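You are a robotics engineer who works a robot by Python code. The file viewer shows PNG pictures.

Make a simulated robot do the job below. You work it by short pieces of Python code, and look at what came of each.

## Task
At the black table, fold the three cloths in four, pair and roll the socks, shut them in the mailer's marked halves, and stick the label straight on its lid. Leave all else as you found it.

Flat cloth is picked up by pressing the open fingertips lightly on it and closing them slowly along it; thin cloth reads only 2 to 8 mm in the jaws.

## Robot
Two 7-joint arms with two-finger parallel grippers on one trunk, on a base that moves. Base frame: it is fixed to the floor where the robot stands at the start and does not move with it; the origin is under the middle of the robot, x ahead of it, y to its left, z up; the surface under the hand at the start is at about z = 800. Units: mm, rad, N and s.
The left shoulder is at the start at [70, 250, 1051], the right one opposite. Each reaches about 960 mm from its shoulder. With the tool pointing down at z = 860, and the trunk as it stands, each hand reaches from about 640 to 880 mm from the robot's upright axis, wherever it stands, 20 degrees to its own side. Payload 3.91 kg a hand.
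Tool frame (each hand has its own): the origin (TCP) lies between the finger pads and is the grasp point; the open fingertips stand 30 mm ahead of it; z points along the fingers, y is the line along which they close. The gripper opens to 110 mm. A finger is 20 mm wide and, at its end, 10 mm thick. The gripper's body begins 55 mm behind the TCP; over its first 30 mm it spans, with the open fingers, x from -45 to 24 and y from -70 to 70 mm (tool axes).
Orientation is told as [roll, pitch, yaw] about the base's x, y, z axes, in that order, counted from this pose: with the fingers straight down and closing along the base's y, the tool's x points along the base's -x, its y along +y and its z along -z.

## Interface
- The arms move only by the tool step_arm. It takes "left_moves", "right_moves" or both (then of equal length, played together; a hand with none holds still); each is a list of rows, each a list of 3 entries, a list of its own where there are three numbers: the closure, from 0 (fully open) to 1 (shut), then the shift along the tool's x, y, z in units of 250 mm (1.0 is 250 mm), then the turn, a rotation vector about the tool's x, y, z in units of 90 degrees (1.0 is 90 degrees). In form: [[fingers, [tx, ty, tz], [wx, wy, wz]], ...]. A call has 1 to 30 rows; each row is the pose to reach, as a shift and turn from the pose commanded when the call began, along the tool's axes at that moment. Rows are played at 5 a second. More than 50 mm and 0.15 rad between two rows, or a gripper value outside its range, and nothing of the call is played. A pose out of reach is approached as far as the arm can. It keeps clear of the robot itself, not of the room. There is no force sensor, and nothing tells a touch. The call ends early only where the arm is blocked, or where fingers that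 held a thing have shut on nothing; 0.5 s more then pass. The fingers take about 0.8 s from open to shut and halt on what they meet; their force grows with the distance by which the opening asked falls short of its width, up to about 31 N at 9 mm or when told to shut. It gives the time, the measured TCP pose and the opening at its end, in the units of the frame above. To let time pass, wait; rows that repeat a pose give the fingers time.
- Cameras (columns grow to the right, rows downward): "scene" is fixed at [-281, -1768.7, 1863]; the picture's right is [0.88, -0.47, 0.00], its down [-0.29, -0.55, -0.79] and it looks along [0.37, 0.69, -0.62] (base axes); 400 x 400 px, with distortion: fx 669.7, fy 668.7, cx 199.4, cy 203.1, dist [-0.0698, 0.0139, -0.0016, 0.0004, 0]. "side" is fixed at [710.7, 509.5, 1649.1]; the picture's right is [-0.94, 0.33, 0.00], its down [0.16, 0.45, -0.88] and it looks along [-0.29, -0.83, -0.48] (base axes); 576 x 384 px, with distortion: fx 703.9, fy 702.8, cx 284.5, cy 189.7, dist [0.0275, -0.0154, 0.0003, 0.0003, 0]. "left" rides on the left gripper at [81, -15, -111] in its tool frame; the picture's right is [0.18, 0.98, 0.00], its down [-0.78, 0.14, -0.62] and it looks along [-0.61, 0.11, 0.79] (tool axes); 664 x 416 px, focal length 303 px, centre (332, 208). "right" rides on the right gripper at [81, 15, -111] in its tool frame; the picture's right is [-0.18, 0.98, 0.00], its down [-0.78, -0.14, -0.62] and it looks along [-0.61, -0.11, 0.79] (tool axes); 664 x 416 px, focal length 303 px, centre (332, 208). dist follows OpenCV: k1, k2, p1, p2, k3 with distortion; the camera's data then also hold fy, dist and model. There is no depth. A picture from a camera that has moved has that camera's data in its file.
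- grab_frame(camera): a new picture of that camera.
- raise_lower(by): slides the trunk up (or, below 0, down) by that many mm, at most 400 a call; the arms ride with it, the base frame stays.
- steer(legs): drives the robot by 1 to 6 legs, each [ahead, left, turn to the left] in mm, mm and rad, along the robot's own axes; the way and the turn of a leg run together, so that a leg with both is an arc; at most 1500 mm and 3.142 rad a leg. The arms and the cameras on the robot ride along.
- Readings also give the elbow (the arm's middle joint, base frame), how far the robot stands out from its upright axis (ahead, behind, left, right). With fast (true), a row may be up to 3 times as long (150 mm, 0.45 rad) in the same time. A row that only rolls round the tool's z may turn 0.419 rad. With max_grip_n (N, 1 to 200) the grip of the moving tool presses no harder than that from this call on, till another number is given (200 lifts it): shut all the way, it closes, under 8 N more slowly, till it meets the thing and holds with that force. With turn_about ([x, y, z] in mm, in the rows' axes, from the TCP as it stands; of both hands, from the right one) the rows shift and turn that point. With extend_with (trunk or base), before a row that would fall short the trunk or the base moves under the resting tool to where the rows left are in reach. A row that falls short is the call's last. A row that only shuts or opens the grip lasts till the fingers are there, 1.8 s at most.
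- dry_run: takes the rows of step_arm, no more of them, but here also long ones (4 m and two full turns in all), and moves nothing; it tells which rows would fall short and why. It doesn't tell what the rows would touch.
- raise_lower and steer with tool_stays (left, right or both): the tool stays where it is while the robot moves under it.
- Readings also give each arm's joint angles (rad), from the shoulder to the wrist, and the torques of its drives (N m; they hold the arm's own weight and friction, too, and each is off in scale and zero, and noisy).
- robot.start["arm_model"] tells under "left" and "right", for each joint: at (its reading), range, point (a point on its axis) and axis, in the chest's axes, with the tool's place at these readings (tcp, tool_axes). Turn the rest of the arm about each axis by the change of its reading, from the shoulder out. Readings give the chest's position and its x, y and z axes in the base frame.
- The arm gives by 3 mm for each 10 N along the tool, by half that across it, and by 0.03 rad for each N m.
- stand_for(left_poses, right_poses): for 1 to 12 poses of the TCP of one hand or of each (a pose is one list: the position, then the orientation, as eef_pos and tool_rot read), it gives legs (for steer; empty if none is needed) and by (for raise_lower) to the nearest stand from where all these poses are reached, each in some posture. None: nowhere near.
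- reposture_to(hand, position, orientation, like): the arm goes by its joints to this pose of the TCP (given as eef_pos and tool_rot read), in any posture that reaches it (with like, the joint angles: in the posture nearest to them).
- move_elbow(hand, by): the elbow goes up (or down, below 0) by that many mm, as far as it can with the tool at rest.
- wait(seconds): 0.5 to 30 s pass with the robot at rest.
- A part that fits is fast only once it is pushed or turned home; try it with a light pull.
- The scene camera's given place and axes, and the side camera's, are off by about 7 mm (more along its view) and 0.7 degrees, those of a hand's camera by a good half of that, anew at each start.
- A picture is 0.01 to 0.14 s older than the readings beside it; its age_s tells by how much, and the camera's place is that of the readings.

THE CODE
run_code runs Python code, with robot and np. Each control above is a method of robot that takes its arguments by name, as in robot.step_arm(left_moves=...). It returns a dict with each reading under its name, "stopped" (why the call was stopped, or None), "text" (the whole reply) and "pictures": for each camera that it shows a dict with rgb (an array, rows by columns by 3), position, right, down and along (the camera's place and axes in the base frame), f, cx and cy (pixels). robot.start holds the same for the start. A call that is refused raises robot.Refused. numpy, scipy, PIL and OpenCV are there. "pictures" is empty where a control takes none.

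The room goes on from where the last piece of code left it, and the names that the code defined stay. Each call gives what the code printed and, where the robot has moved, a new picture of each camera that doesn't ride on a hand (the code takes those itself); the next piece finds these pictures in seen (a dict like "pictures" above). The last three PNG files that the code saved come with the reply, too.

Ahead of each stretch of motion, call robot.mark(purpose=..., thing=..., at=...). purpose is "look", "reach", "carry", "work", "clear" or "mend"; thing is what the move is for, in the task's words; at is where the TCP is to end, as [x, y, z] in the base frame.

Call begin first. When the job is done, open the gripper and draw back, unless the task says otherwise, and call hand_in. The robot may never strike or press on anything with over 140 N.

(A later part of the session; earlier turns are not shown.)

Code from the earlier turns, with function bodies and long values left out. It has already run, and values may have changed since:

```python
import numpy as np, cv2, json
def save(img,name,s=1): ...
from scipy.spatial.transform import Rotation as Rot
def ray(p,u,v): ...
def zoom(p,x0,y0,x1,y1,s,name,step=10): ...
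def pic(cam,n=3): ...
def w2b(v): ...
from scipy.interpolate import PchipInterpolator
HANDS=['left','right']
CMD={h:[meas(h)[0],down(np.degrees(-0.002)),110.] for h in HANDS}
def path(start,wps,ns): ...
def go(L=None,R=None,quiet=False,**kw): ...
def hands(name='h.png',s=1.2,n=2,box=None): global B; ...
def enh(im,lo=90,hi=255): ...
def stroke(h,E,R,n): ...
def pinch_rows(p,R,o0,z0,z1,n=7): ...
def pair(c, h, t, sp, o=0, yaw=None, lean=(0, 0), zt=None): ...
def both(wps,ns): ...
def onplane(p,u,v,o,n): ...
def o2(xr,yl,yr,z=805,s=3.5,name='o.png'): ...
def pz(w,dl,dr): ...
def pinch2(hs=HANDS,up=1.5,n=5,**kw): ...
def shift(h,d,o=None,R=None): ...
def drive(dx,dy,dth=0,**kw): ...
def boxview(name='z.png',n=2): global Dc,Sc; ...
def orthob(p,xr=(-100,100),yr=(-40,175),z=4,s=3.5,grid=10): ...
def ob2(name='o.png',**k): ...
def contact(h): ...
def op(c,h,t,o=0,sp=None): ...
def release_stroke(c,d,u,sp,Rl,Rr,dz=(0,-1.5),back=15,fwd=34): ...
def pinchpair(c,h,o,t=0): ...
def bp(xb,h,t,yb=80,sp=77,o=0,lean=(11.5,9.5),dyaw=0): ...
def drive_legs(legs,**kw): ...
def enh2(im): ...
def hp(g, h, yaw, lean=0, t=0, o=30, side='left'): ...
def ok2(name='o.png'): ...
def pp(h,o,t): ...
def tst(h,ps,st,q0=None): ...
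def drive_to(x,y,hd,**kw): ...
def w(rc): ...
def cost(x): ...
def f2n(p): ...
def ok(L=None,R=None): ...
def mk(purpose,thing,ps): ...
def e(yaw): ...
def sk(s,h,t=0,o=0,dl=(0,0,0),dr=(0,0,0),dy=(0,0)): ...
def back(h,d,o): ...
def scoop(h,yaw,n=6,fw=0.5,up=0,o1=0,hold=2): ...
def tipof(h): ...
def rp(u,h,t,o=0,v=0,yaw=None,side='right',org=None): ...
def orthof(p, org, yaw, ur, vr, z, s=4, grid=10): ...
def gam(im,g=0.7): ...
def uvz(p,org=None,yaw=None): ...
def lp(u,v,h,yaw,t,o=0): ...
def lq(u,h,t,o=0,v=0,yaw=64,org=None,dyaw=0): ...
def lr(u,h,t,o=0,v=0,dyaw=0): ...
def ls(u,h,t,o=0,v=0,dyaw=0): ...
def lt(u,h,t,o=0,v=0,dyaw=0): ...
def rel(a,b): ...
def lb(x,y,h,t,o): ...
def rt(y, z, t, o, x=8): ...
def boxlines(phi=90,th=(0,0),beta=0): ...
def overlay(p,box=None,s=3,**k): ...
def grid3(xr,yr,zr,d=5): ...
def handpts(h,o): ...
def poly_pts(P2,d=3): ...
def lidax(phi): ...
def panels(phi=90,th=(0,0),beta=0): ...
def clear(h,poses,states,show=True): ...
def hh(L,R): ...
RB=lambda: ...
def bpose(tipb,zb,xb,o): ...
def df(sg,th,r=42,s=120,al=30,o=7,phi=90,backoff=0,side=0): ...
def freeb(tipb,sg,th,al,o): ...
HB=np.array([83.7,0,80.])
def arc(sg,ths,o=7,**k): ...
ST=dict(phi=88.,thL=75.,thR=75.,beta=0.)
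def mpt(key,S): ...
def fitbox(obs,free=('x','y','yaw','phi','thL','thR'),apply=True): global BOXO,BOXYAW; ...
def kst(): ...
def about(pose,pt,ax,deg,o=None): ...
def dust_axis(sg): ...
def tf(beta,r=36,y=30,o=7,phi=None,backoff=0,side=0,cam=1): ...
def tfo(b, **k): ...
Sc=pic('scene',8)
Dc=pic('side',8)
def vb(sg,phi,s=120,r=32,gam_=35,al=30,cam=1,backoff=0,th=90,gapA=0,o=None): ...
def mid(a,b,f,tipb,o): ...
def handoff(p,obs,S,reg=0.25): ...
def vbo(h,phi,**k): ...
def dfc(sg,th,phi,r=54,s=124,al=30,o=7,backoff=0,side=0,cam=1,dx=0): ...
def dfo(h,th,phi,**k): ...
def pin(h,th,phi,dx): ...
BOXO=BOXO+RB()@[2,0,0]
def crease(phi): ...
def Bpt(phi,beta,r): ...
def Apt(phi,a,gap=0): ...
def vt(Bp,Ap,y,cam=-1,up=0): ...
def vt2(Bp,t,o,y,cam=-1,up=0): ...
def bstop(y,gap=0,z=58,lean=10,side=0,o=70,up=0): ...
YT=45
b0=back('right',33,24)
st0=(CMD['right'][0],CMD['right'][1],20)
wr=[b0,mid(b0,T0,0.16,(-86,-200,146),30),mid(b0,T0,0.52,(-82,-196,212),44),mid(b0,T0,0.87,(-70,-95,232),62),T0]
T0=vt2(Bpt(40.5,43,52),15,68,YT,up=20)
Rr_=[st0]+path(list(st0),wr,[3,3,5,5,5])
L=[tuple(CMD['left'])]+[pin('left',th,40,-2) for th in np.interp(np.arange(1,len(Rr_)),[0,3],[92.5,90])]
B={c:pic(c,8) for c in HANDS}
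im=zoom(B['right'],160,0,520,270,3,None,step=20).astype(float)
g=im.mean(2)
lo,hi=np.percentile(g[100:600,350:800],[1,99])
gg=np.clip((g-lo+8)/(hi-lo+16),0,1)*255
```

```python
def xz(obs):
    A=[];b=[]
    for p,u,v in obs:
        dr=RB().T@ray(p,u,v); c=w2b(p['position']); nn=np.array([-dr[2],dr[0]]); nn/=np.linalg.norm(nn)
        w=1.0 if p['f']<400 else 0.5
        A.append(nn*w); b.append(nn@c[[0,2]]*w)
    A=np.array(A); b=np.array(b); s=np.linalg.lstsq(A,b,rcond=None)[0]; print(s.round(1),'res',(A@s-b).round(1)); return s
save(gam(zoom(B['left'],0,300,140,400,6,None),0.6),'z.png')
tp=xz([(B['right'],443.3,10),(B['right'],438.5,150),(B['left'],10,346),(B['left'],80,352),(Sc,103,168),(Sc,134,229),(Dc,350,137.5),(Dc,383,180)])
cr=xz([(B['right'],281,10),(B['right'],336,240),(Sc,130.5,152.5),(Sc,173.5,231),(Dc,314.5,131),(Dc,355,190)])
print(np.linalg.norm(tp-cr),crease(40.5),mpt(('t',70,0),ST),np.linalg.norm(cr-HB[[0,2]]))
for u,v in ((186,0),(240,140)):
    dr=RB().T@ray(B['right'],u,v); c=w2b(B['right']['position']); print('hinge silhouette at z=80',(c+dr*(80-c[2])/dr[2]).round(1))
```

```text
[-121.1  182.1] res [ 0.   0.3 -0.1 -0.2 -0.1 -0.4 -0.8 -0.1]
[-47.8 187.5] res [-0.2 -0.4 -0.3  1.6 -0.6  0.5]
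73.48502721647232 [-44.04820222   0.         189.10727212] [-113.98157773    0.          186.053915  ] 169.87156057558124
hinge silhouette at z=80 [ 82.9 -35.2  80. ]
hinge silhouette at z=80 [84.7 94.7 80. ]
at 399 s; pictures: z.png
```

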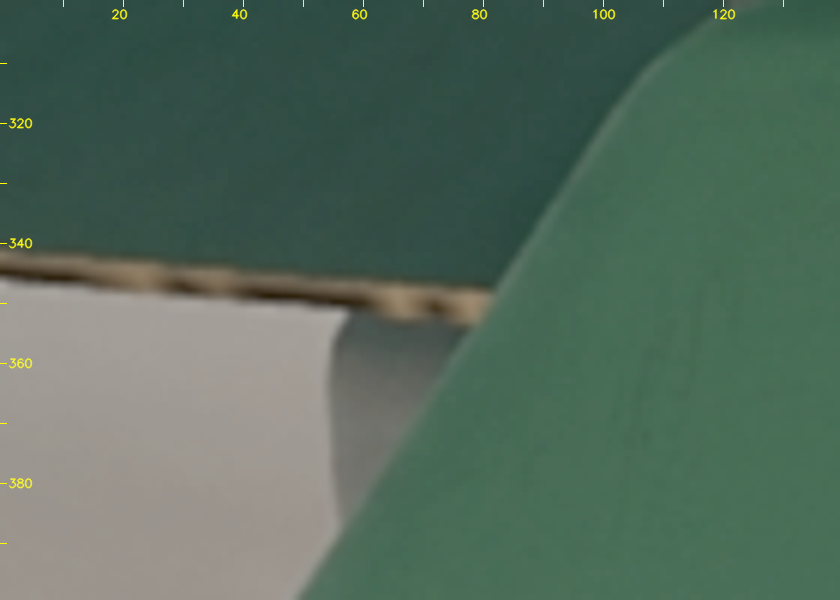

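```python
BOXO=BOXO+RB()@[-1.8,0,0]; ST.update(phi=39.3,beta=43.5); TL=74
T1=vt2(Bpt(39.3,54,55),14,68,YT)
R1=path(CMD['right'],[T1],[4])
ok(None,R1); print(hh([tuple(CMD['left'])]*len(R1),R1))
BS=bstop(YT,gap=1.5,z=57,lean=12,side=0,o=70)
b0=back('left',33,24); st0=(CMD['left'][0],CMD['left'][1],20)
wl=[b0,mid(b0,BS,0.16,(-82,204,142),30),mid(b0,BS,0.55,(20,240,150),48),mid(b0,BS,0.88,(122,150,128),66),mid(b0,BS,1.0,(112,62,80),70),BS]
L=[st0]+path(list(st0),wl,[3,3,5,5,4,3])
clear('left',L[3:-2],dict(phi=41,th=(89,89),beta=55)); print(hh(L,[T1]*len(L)))
ok(L,[T1]*len(L))
```

```text
R 4 (np.float64(8.5), np.float64(0.004))
every row is in reach
(29.5, 3)
left {('fing', 'dustL'): (13.6, 1), ('fing', 'tuck'): (22.3, 2), ('fing', 'tray'): (11.7, 18), ('body', 'tuck'): (24.5, 6), ('body', 'table'): (38.6, 0), ('fing', 'lid'): (15.9, 18), ('body', 'lid'): (27.8, 8), ('body', 'dustL'): (30.7, 8)}
(29.5, 0)
L 24 (np.float64(36.6), np.float64(0.125))
R 24 (np.float64(34.2), np.float64(0.017))
every row is in reach
at 399 s; pictures: scene, side
```

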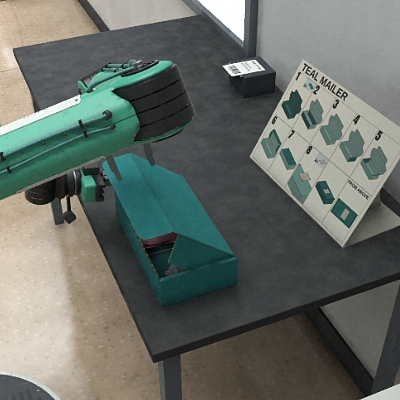

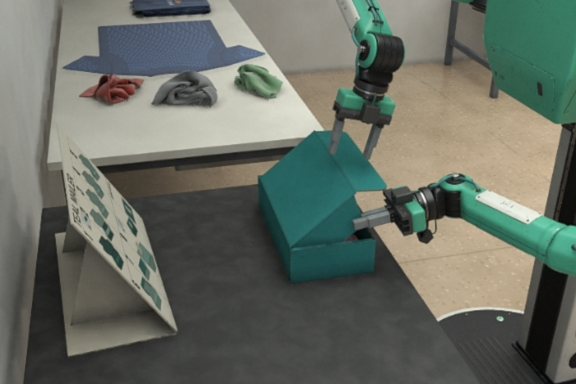

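```python
mk('work',"mailer's tuck flap",R1)
r=go([tuple(CMD['left'])]*4+[st0],R1+[R1[-1]])
ST.update(beta=54)
boxview(n=6); hands(n=4)
save(np.hstack([overlay(B[c],None,1.2,**kst()) for c in HANDS]),'h.png')
save(np.hstack([overlay(Sc,(90,100,270,320),4,**kst())[:880],overlay(Dc,(230,80,410,300),4,**kst())[:880]]),'z.png')
```

```text
t 401.1 stopped None
  left [ 156.5 -566.9  925.7] [  0.1 -80.   -6.3] open 19.9 q [ 0.52  0.7  -1.33  2.06 -0.74 -1.22  1.57] elb [-131. -192.  997.]
  right [ 143.8 -674.5 1014.1] [-14.3   0.1  84. ] open 67.0 q [ 1.83  0.19 -2.04  1.84  1.44 -1.14  0.18] elb [   56. -1001.  1363.]
  base [-390.1, -671.9, -0.048] chest [-381.3, -673.0, 1270.9]
  dev left [-0.3  0.   0.5] [ 0.     0.    -0.002] tq [18.67, 9.16, 9.26, 3.99, -0.73, 0.15, 0.1]
  dev right [-0.4  0.1  1. ] [-0.002 -0.004  0.001] tq [21.68, 0.75, 8.3, -2.06, -0.25, -0.2, 0.16]
at 401 s; pictures: scene, side, h.png, z.png
```

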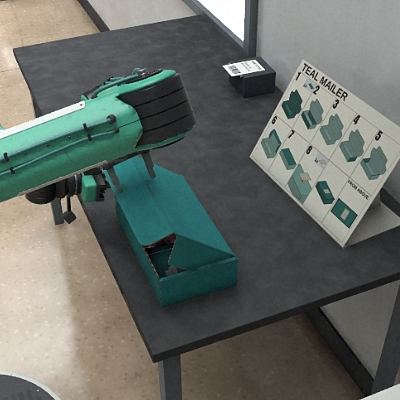

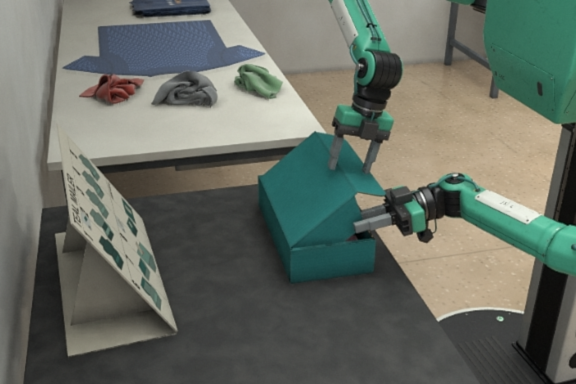

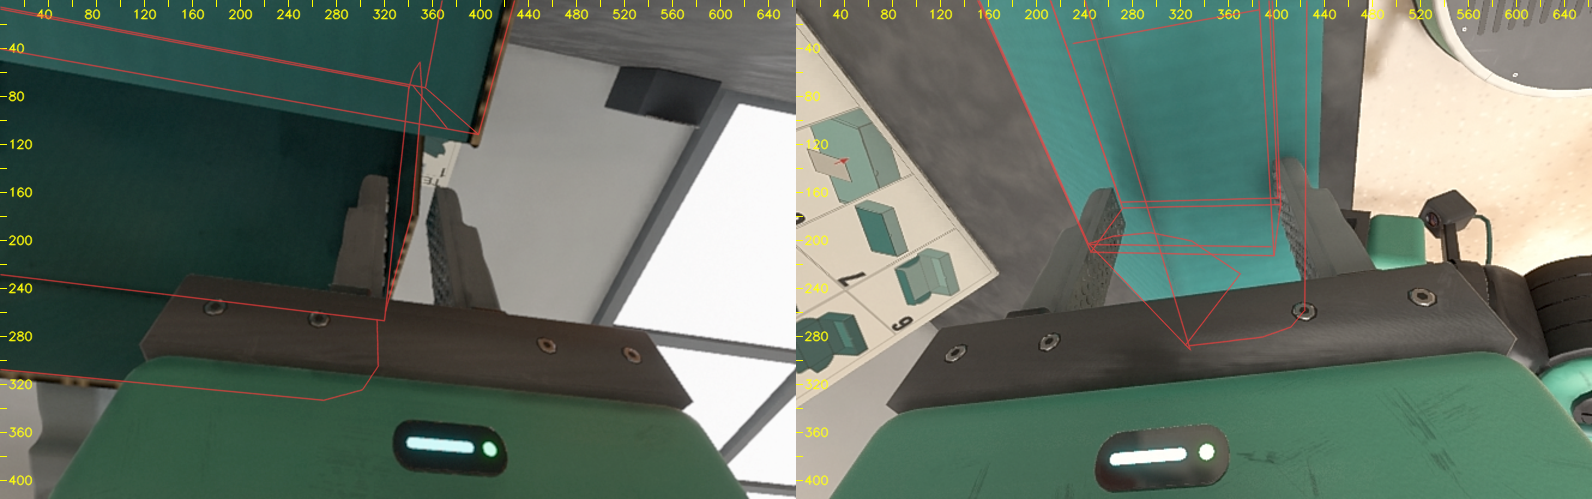

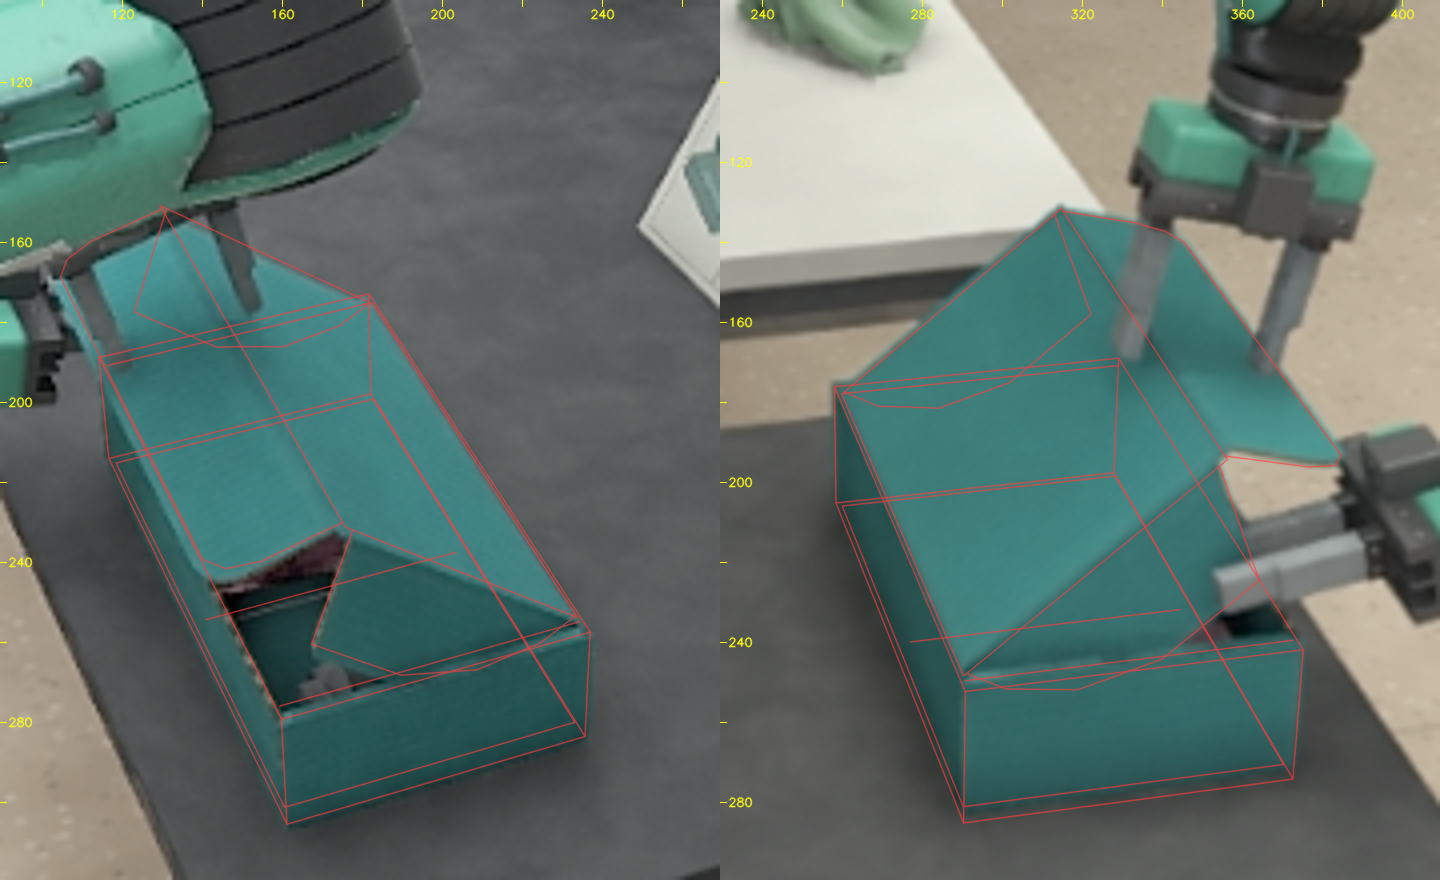

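```python
BS=bstop(YT,gap=4,z=57,lean=12,side=0,o=70); wl[-1]=BS
L=path(CMD['left'],wl,[3,3,5,5,4,3])
if ok(L):
    mk('reach',"mailer's back wall",L); r=go(L)
boxview(n=6); hands(n=6)
save(np.hstack([overlay(B[c],None,1.2,**kst()) for c in HANDS]),'h.png')
save(np.hstack([overlay(Sc,(90,100,270,320),4,**kst())[:880],overlay(Dc,(230,80,410,300),4,**kst())[:880]]),'z.png')
```

```text
L 23 (np.float64(36.6), np.float64(0.125))
every row is in reach
t 406.9 stopped None
  left [ 324.  -693.8  890.1] [-0.1 11.9 -6. ] open 68.9 q [ 1.18 -0.03 -1.2   0.66  1.15 -1.65  0.59] elb [  65. -475. 1124.]
  right [ 144.  -675.5 1014. ] [-14.1   0.   83.9] open 67.0 q [ 1.83  0.19 -2.04  1.85  1.44 -1.14  0.17] elb [   56. -1001.  1363.]
  base [-390.1, -671.9, -0.048] chest [-380.1, -674.2, 1270.9]
  dev left [-0.3 -0.1  1.8] [-0.002 -0.001  0.001] tq [38.39, -0.43, 7.76, 2.08, 0.13, 0.02, 0.09]
  dev right [-0.2 -0.9  0.9] [-0.    -0.002 -0.001] tq [22.19, 0.64, 7.93, -2.2, -0.38, -0.1, 0.07]
at 407 s; pictures: scene, side, h.png, z.png
```

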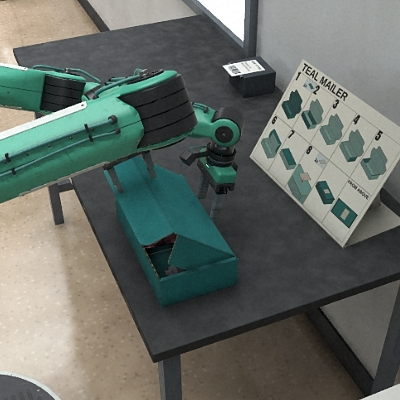

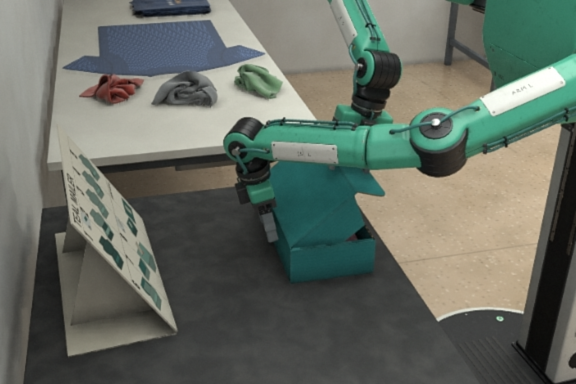

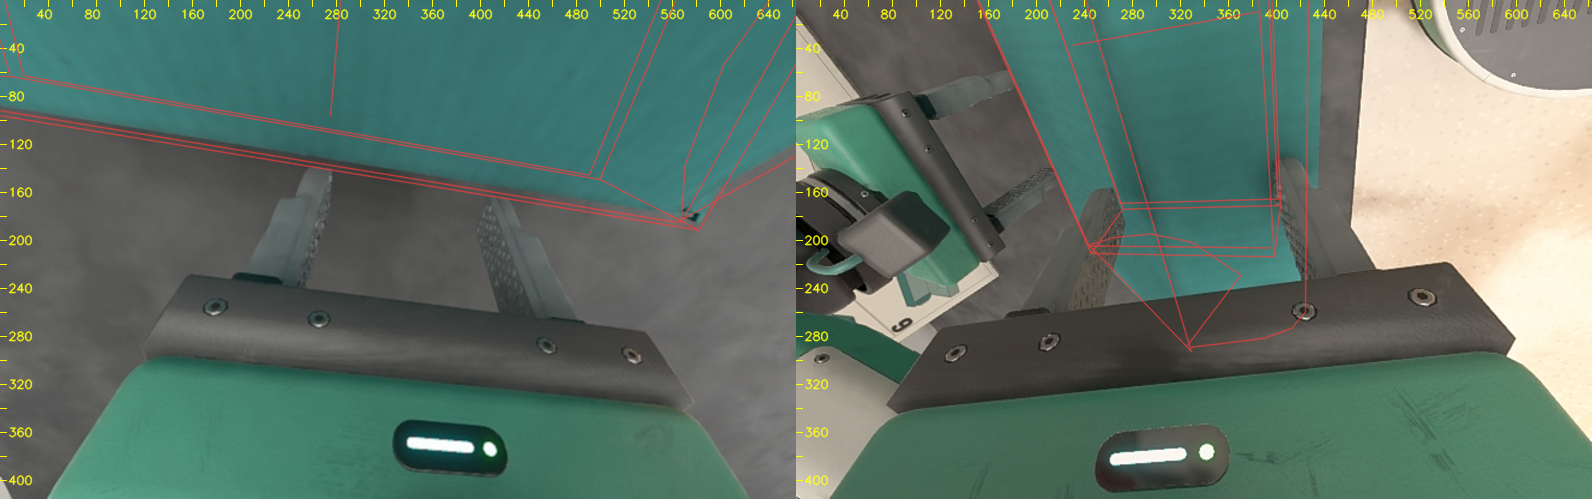

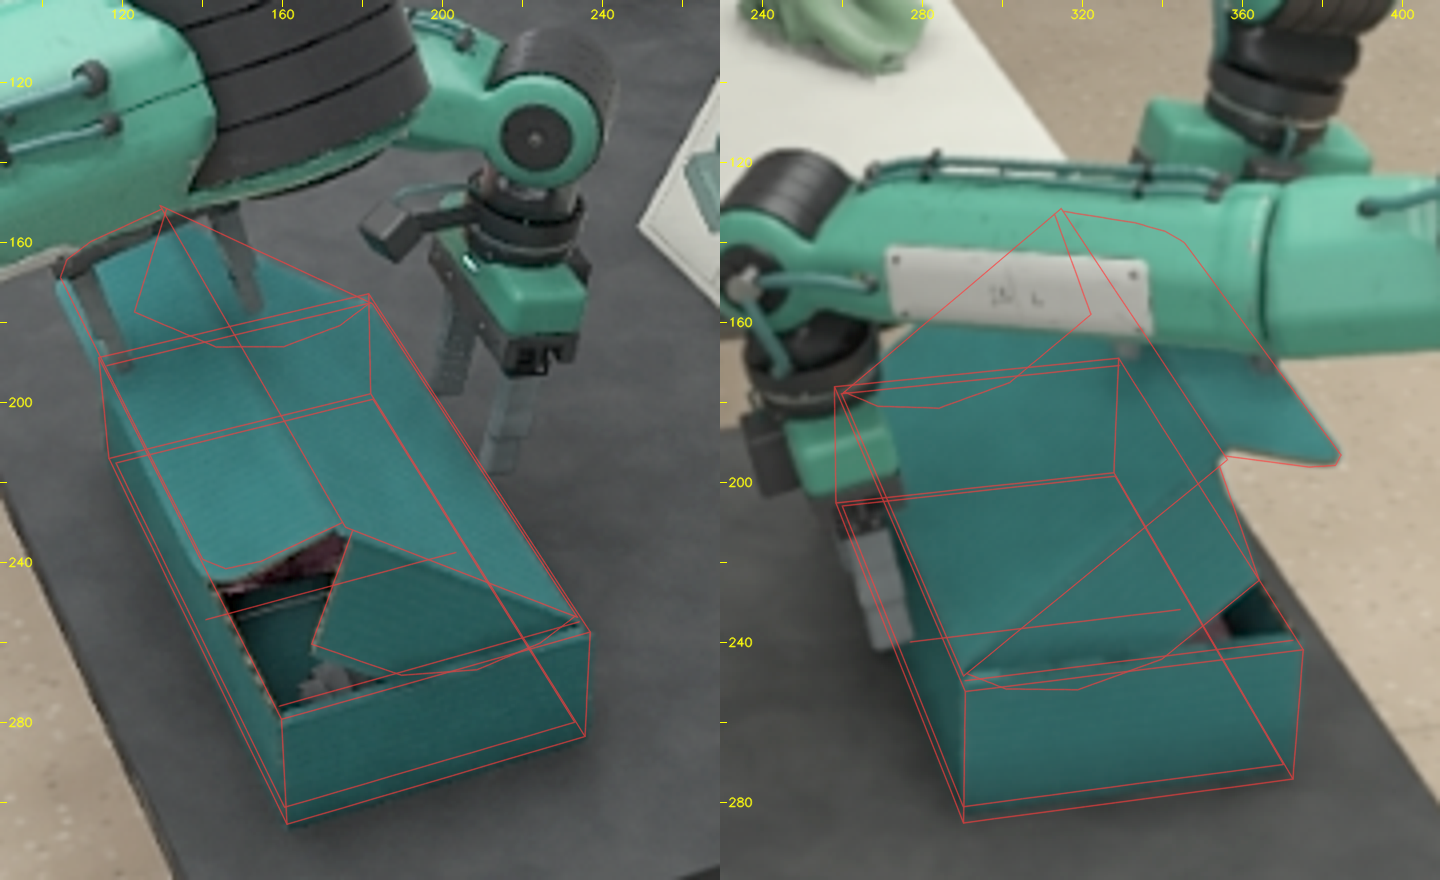

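```python
from scipy.optimize import brentq
def vk(phi,beta,r,gap,o=67,dx=0,dz=0,oc=68):
    Bp=Bpt(phi,beta,r); d,n=lidax(phi)
    f=lambda t: -((Bp+o*np.array([np.cos(t),0,np.sin(t)])-HB)@n)-1.35-gap
    t=np.degrees(brentq(f,-0.3,1.2)); p,Rm,_=vt2(Bp+[dx,0,dz],t,o,YT); return (p,Rm,oc),t
N=13; u=np.linspace(0,1,N+1)[1:]
ph=PchipInterpolator([0,0.35,0.68,1],[39.3,38,35,30.5])(u); be=PchipInterpolator([0,0.35,0.68,1],[54,70,88,105])(u)
rr=np.interp(u,[0,1],[56,53]); gp=np.interp(u,[0,0.35,0.68,1],[10,6,3,0])
K=[vk(*a) for a in zip(ph,be,rr,gp)]; print([round(k[1],1) for k in K]); Rr_=[k[0] for k in K]
pL,RL,oL_=CMD['left']; L=[(pL+RB()@[-6*min(1,(i+1)/2),0,0],RL,oL_) for i in range(N)]
print(hh(L,Rr_))
if ok(L,Rr_):
    mk('work',"mailer's tuck flap",Rr_); r=go(L,Rr_)
ST.update(phi=30.5,beta=105)
boxview(n=6); hands(n=6)
save(np.hstack([overlay(B[c],None,1.2,**kst()) for c in HANDS]),'h.png')
save(np.hstack([overlay(Sc,(90,100,270,320),4,**kst())[:880],overlay(Dc,(230,80,410,300),4,**kst())[:880]]),'z.png')
```

```text
[np.float64(18.6), np.float64(19.9), np.float64(21.2), np.float64(22.4), np.float64(23.4), np.float64(24.4), np.float64(25.2), np.float64(25.5), np.float64(25.3), np.float64(24.7), np.float64(23.9), np.float64(22.8), np.float64(21.6)]
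(30.2, 12)
L 13 (np.float64(3.0), np.float64(0.0))
R 13 (np.float64(6.1), np.float64(0.079))
every row is in reach
t 410.0 stopped None
  left [ 319.  -692.9  890.4] [-0.1 11.7 -6. ] open 68.9 q [ 1.16 -0.01 -1.2   0.71  1.15 -1.65  0.61] elb [  64. -467. 1120.]
  right [ 160.1 -676.7  958.5] [-21.4   0.   84.1] open 67.8 q [ 1.76  0.14 -2.14  1.82  1.2  -1.09  0.31] elb [  64. -983. 1334.]
  base [-390.1, -671.9, -0.048] chest [-380.6, -674.2, 1271.3]
  dev left [0.6 0.1 2.1] [-0.003 -0.005  0.002] tq [37.16, -2.4, 8.09, 2.45, 0.61, -0.97, 0.14]
  dev right [-1.7 -0.3  1.7] [0.    0.004 0.003] tq [22.06, 2.27, 6.86, -3.72, -1.03, -0.28, 0.11]
at 410 s; pictures: scene, side, h.png, z.png
```

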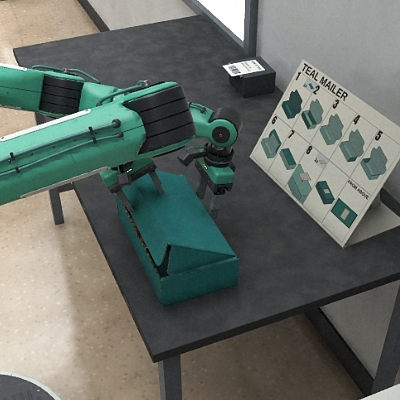

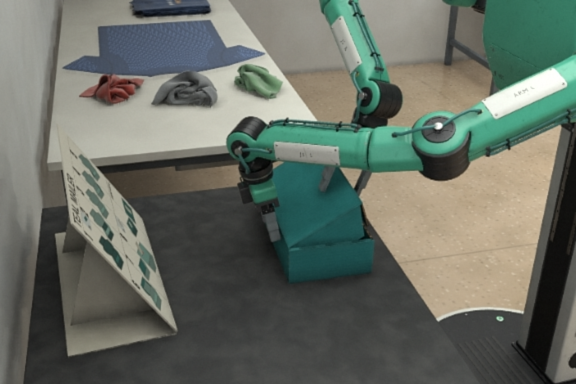

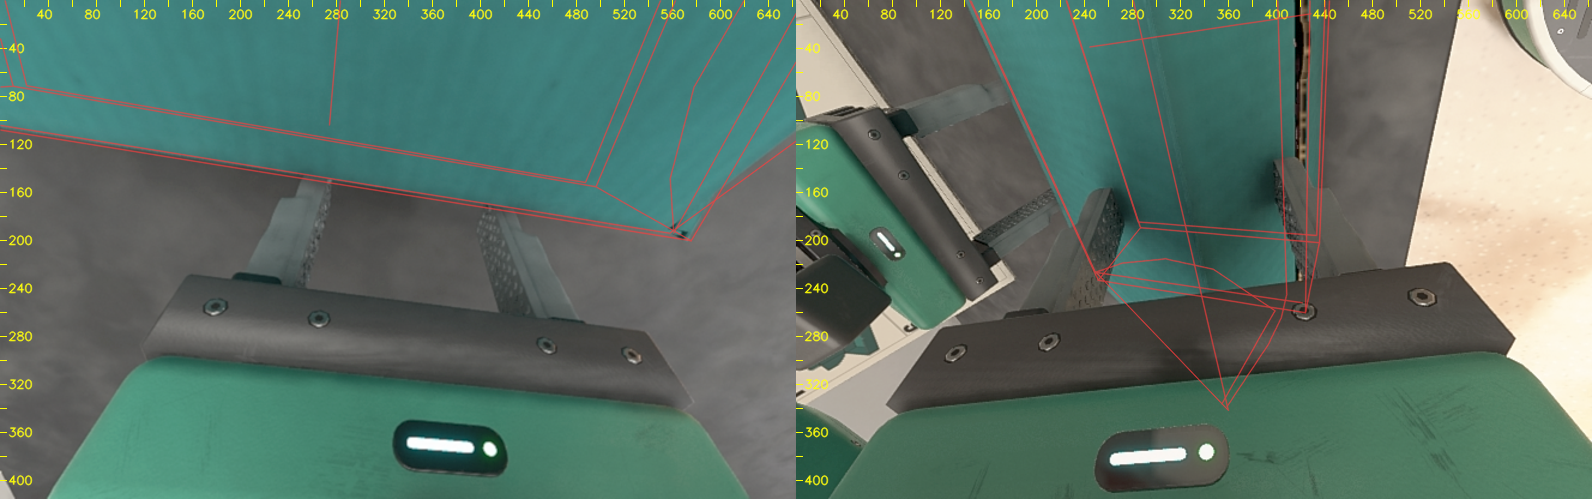

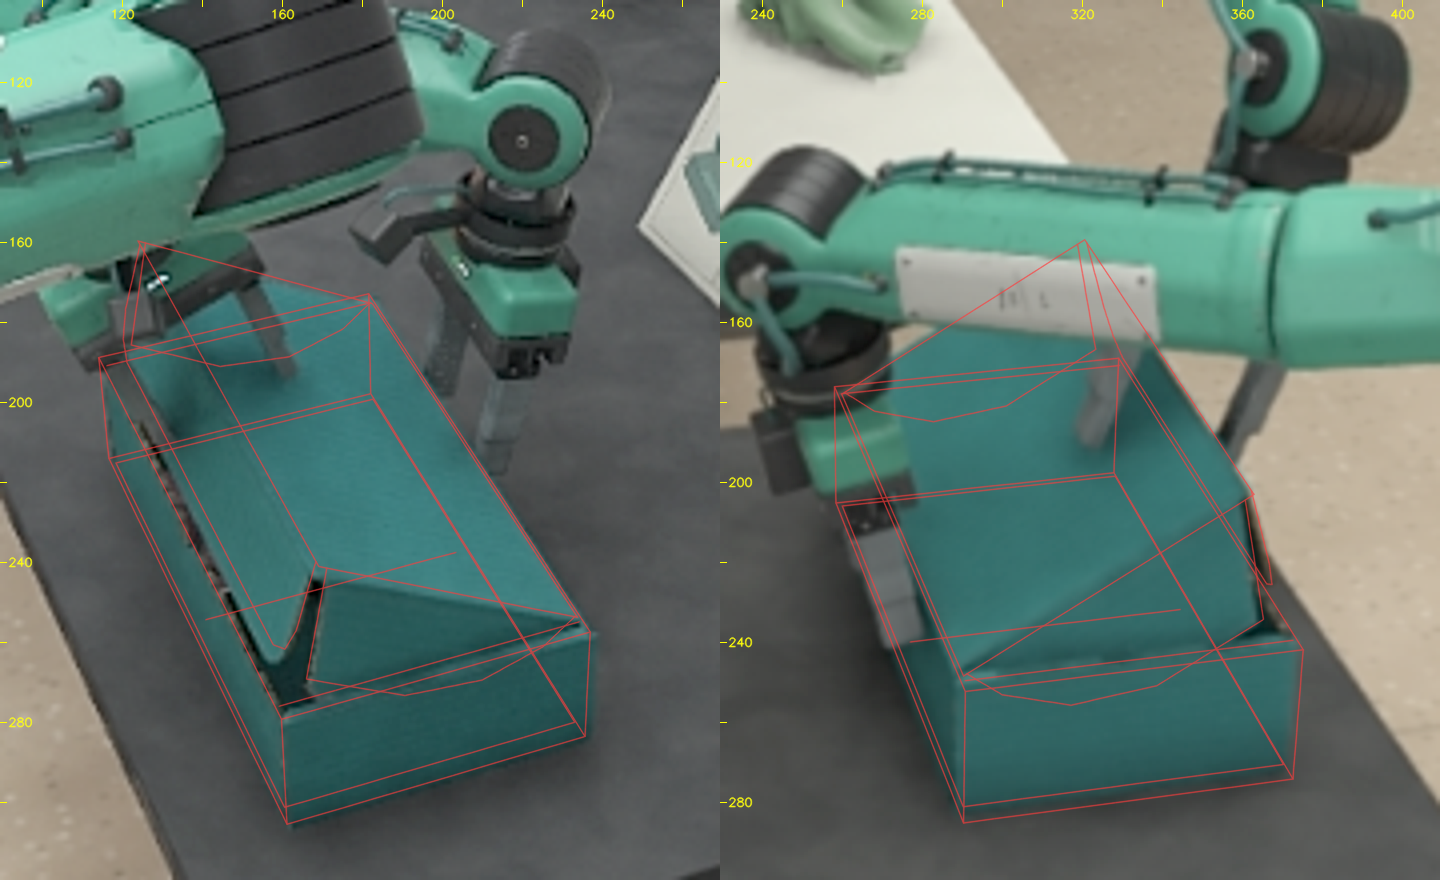

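```python
B={c:pic(c,8) for c in HANDS}; Sc=pic('scene',10); Dc=pic('side',10)
save(gam(zoom(B['right'],270,0,470,250,4,None),0.6),'h.png')
save(np.hstack([gam(zoom(Sc,115,195,195,295,9,None),0.6),gam(zoom(Dc,330,170,400,270,9,None),0.6)]),'z.png')
print(w2b(B['right']['position']))
```

```text
[-109.8  -31.7  252.7]
at 410 s; pictures: h.png, z.png
```

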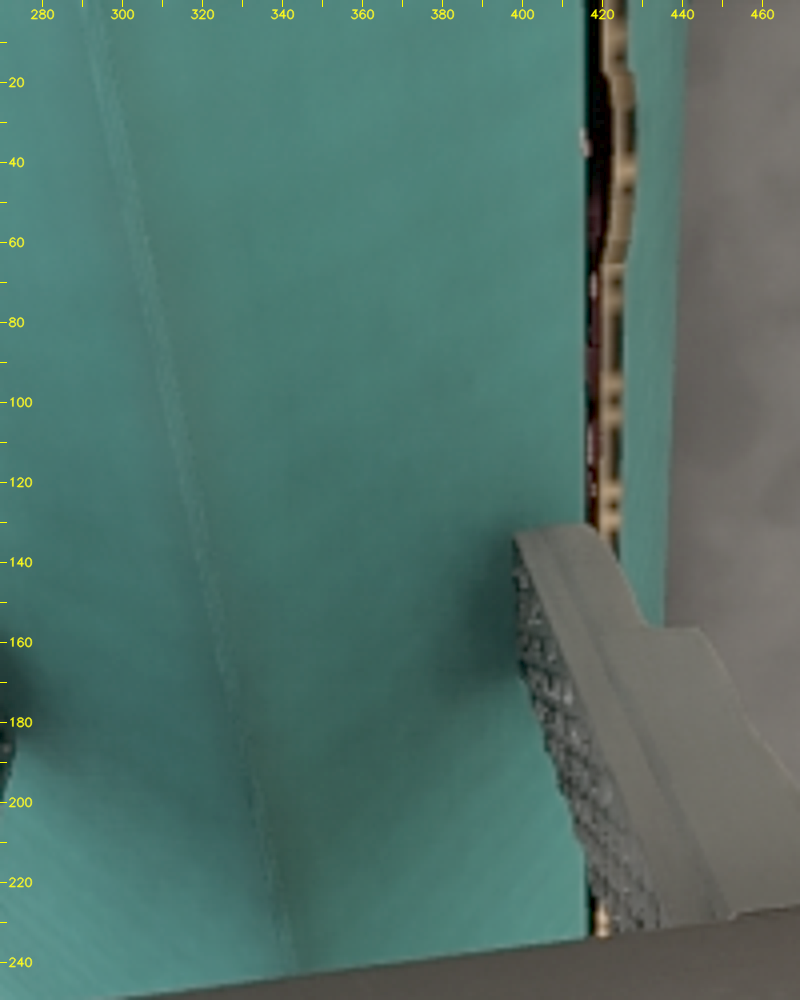

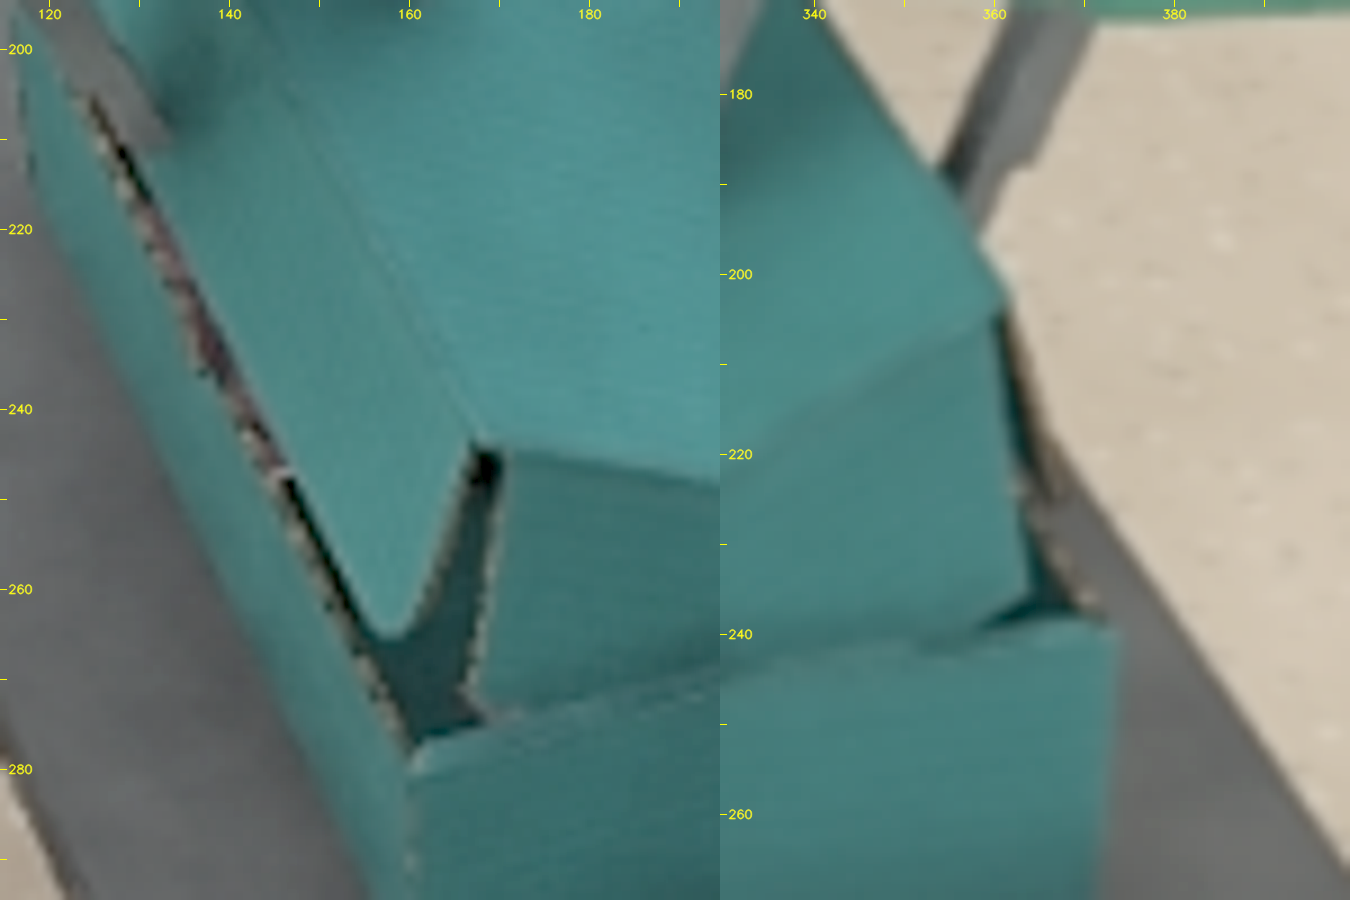

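```python
tp=xz([(B['right'],415.5,10),(B['right'],415.5,120),(Sc,133,218),(Sc,154.5,262)])
rim=xz([(B['right'],420,5),(B['right'],419.5,110),(Sc,130.5,216),(Sc,156.5,269)])
def beta_for(phi,xt): return phi+np.degrees(np.arccos((crease(phi)[0]-xt)/74))
ph=np.linspace(30.5,21.3,8)[1:]; xt=np.interp(ph,[21,26.5,29.3,30.5],[-78.5,-77.5,-78,-80.8])
K=[vk(p_,beta_for(p_,x_),np.interp(p_,[21,30.5],[51.5,53]),0) for p_,x_ in zip(ph,xt)]; print([(round(k[1],1),round(beta_for(p_,x_),1)) for k,p_,x_ in zip(K,ph,xt)])
Rr_=[k[0] for k in K]; print(hh([tuple(CMD['left'])]*len(Rr_),Rr_)); clear('right',Rr_[-1:],dict(phi=21.3,th=(89,89),beta=106))
if ok(None,Rr_):
    mk('work',"mailer's tuck flap",Rr_); r=go(None,Rr_)
ST.update(phi=21.3,beta=106)
boxview(n=6); hands(n=6)
save(gam(zoom(B['right'],200,0,520,260,3.5,None),0.6),'h.png')
save(np.hstack([overlay(Sc,(90,100,270,320),4,**kst())[:880],overlay(Dc,(230,80,410,300),4,**kst())[:880]]),'z.png')
```

```text
[-83.3  92. ] res [ 0.2 -0.2 -0.5  0.5]
[-84.3  85. ] res [ 0.1 -0.1 -0.5  0.5]
[(np.float64(21.9), np.float64(107.5)), (np.float64(22.8), np.float64(107.8)), (np.float64(23.8), np.float64(108.1)), (np.float64(24.9), np.float64(107.9)), (np.float64(26.0), np.float64(107.6)), (np.float64(27.2), np.float64(107.3)), (np.float64(28.3), np.float64(106.9))]
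(30.5, 0)
right {('fing', 'lid'): (2.3, 0), ('fing', 'tuck'): (1.2, 0), ('fing', 'tray'): (5.9, 0), ('body', 'lid'): (42.4, 0), ('body', 'tuck'): (42.4, 0)}
R 7 (np.float64(4.2), np.float64(0.02))
every row is in reach
t 411.8 stopped None
  left [ 319.  -692.9  890.3] [-0.1 11.7 -6. ] open 68.9 q [ 1.16 -0.01 -1.2   0.72  1.15 -1.65  0.61] elb [  64. -467. 1120.]
  right [ 154.7 -676.   935.5] [-28.4  -0.4  84. ] open 68.3 q [ 1.72  0.11 -2.18  1.86  1.   -1.13  0.48] elb [  68. -971. 1318.]
  base [-390.1, -671.9, -0.048] chest [-380.1, -674.1, 1271.3]
  dev left [0.6 0.1 2. ] [-0.003 -0.005  0.002] tq [37.01, -1.05, 7.76, 2.25, 0.59, -0.76, 0.1]
  dev right [-0.7 -0.2  1.5] [ 0.007 -0.002  0.001] tq [21.11, 0.61, 6.54, -1.81, -0.35, -0.52, 0.16]
at 412 s; pictures: scene, side, h.png, z.png
```

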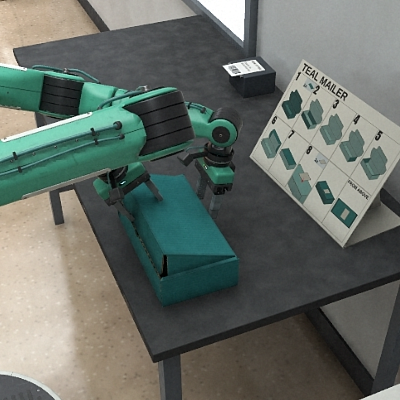

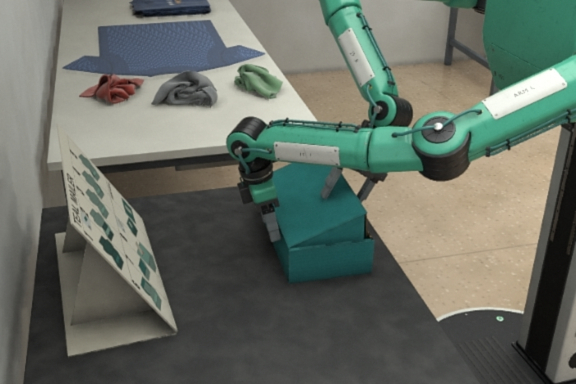

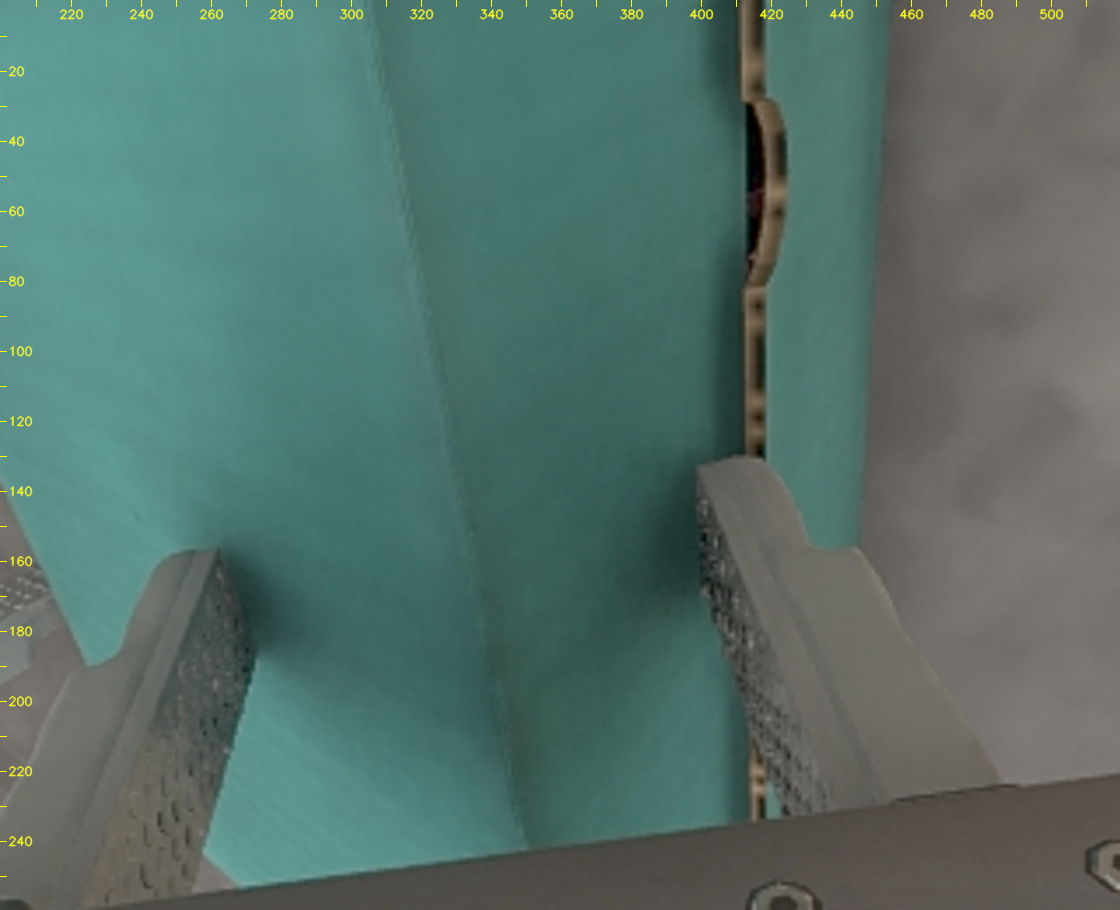

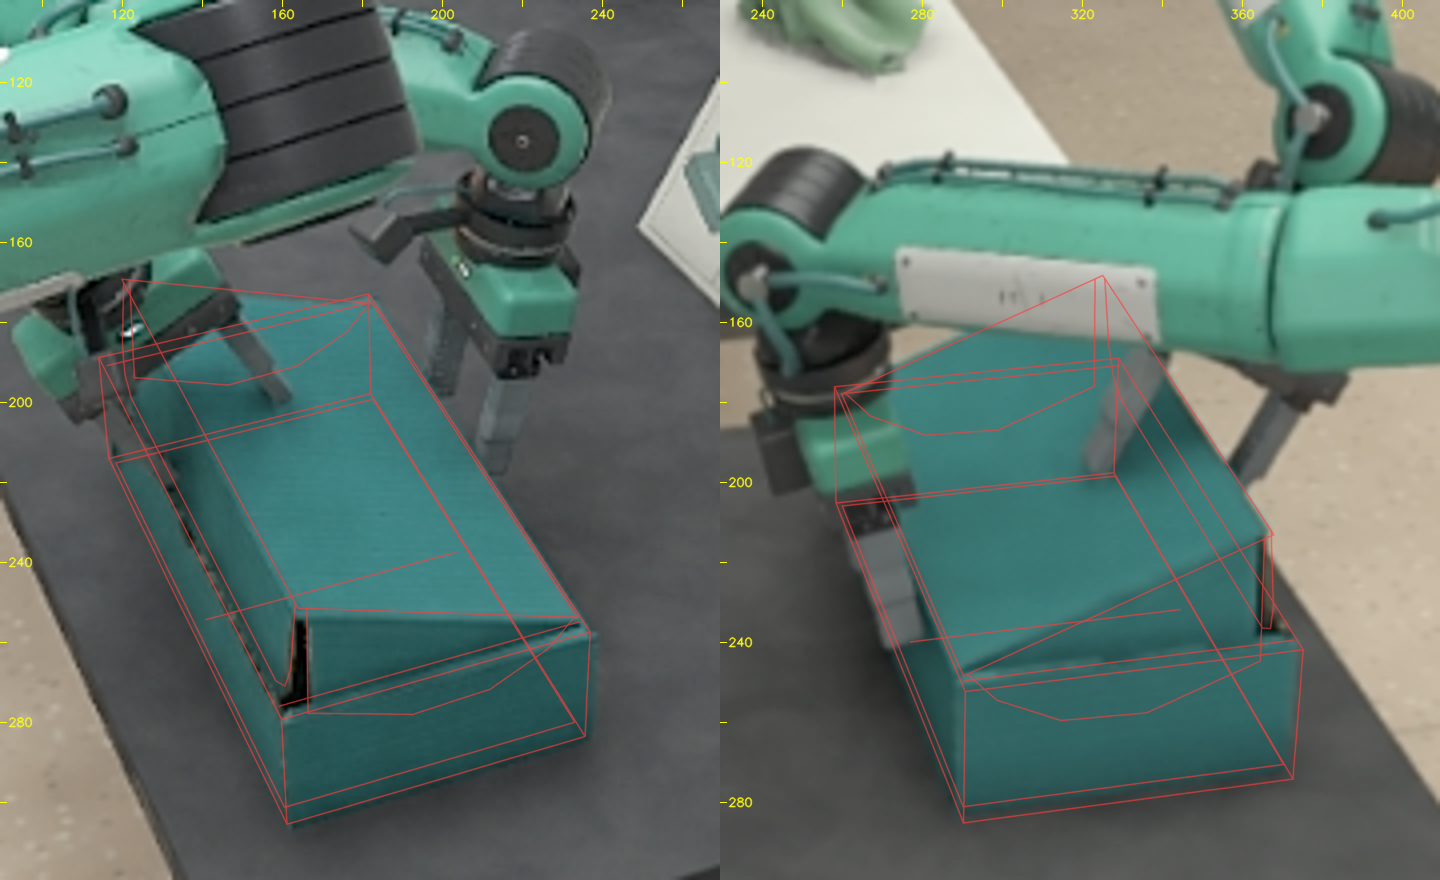

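```python
def va(phi,a,t,o):
    Ap=Apt(phi,a); tt=np.radians(t); return vt(Ap-o*np.array([np.cos(tt),0,np.sin(tt)]),Ap,YT)
pR,RR,_=CMD['right']; An=w2b(pR+30*RR[:,2]-0*RR[:,1]); yb=RB().T@RR[:,1]; An=An+np.sign(yb[0])*yb*33.5
a_now=168-(An-HB)@lidax(21.3)[0]; print(An,a_now)
N=12; u=np.linspace(0,1,N+1)[1:]
ph=PchipInterpolator([0,0.2,0.8,1],[21.3,19.3,2.5,-2])(u); tt=PchipInterpolator([0,0.3,0.5,1],[28.3,15,12,11])(u); oo=np.interp(u,[0,0.3,1],[68,78,78])
Rr_=[va(p_,a_now-4*u_,t_,o_) for p_,t_,o_,u_ in zip(ph,tt,oo,u)]
L=path(CMD['left'],[tuple(CMD['left']),bstop(62,gap=16,z=80,lean=10,o=64),bstop(130,gap=24,z=150,lean=4,o=50)],[2,3,7])
print(hh(L,Rr_)); clear('right',Rr_[1:],[dict(phi=max(p_,0),th=(89,89),beta=88+max(p_,0)*0.7) for p_ in ph[1:]])
if ok(L,Rr_):
    mk('work',"mailer's lid",Rr_); r=go(L,Rr_)
ST.update(phi=0,beta=90)
boxview(n=6); hands(n=6)
save(np.hstack([overlay(B[c],None,1.2,**kst()) for c in HANDS]),'h.png')
save(np.hstack([gam(zoom(Sc,95,150,255,320,5,None),0.7),gam(zoom(Dc,240,130,400,300,5,None),0.7)]),'z.png')
```

```text
[-19.11507265  45.         121.50248594] 57.1322696687229
(32.9, 2)
right {('fing', 'lid'): (1.3, 10), ('fing', 'tuck'): (9.9, 0), ('fing', 'tray'): (15.8, 0), ('body', 'lid'): (50.4, 0), ('body', 'tuck'): (50.4, 0)}
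L 12 (np.float64(16.8), np.float64(0.015))
R 12 (np.float64(5.2), np.float64(0.085))
every row is in reach
t 415.3 stopped None
  left [ 348.1 -611.4  983.3] [ 0.   3.9 -6. ] open 50.0 q [ 1.23  0.22 -1.14  1.01  1.14 -1.73  0.64] elb [  73. -377. 1147.]
  right [ 143.8 -674.8  908.6] [-12.6  -0.2  83.8] open 77.2 q [ 1.66  0.13 -2.15  1.74  1.31 -1.03  0.21] elb [  69. -981. 1296.]
  base [-390.1, -671.9, -0.048] chest [-381.3, -673.7, 1271.0]
  dev left [-1.1 -0.6  1.4] [-0.    -0.002  0.001] tq [39.32, 1.68, 10.26, 1.25, 0.03, 0.04, 0.08]
  dev right [ 0.6 -0.3  7.3] [-0.    -0.028 -0.003] tq [14.52, -1.33, 2.87, 0.02, 1.01, 0.43, 0.06]
at 416 s; pictures: scene, side, h.png, z.png
```

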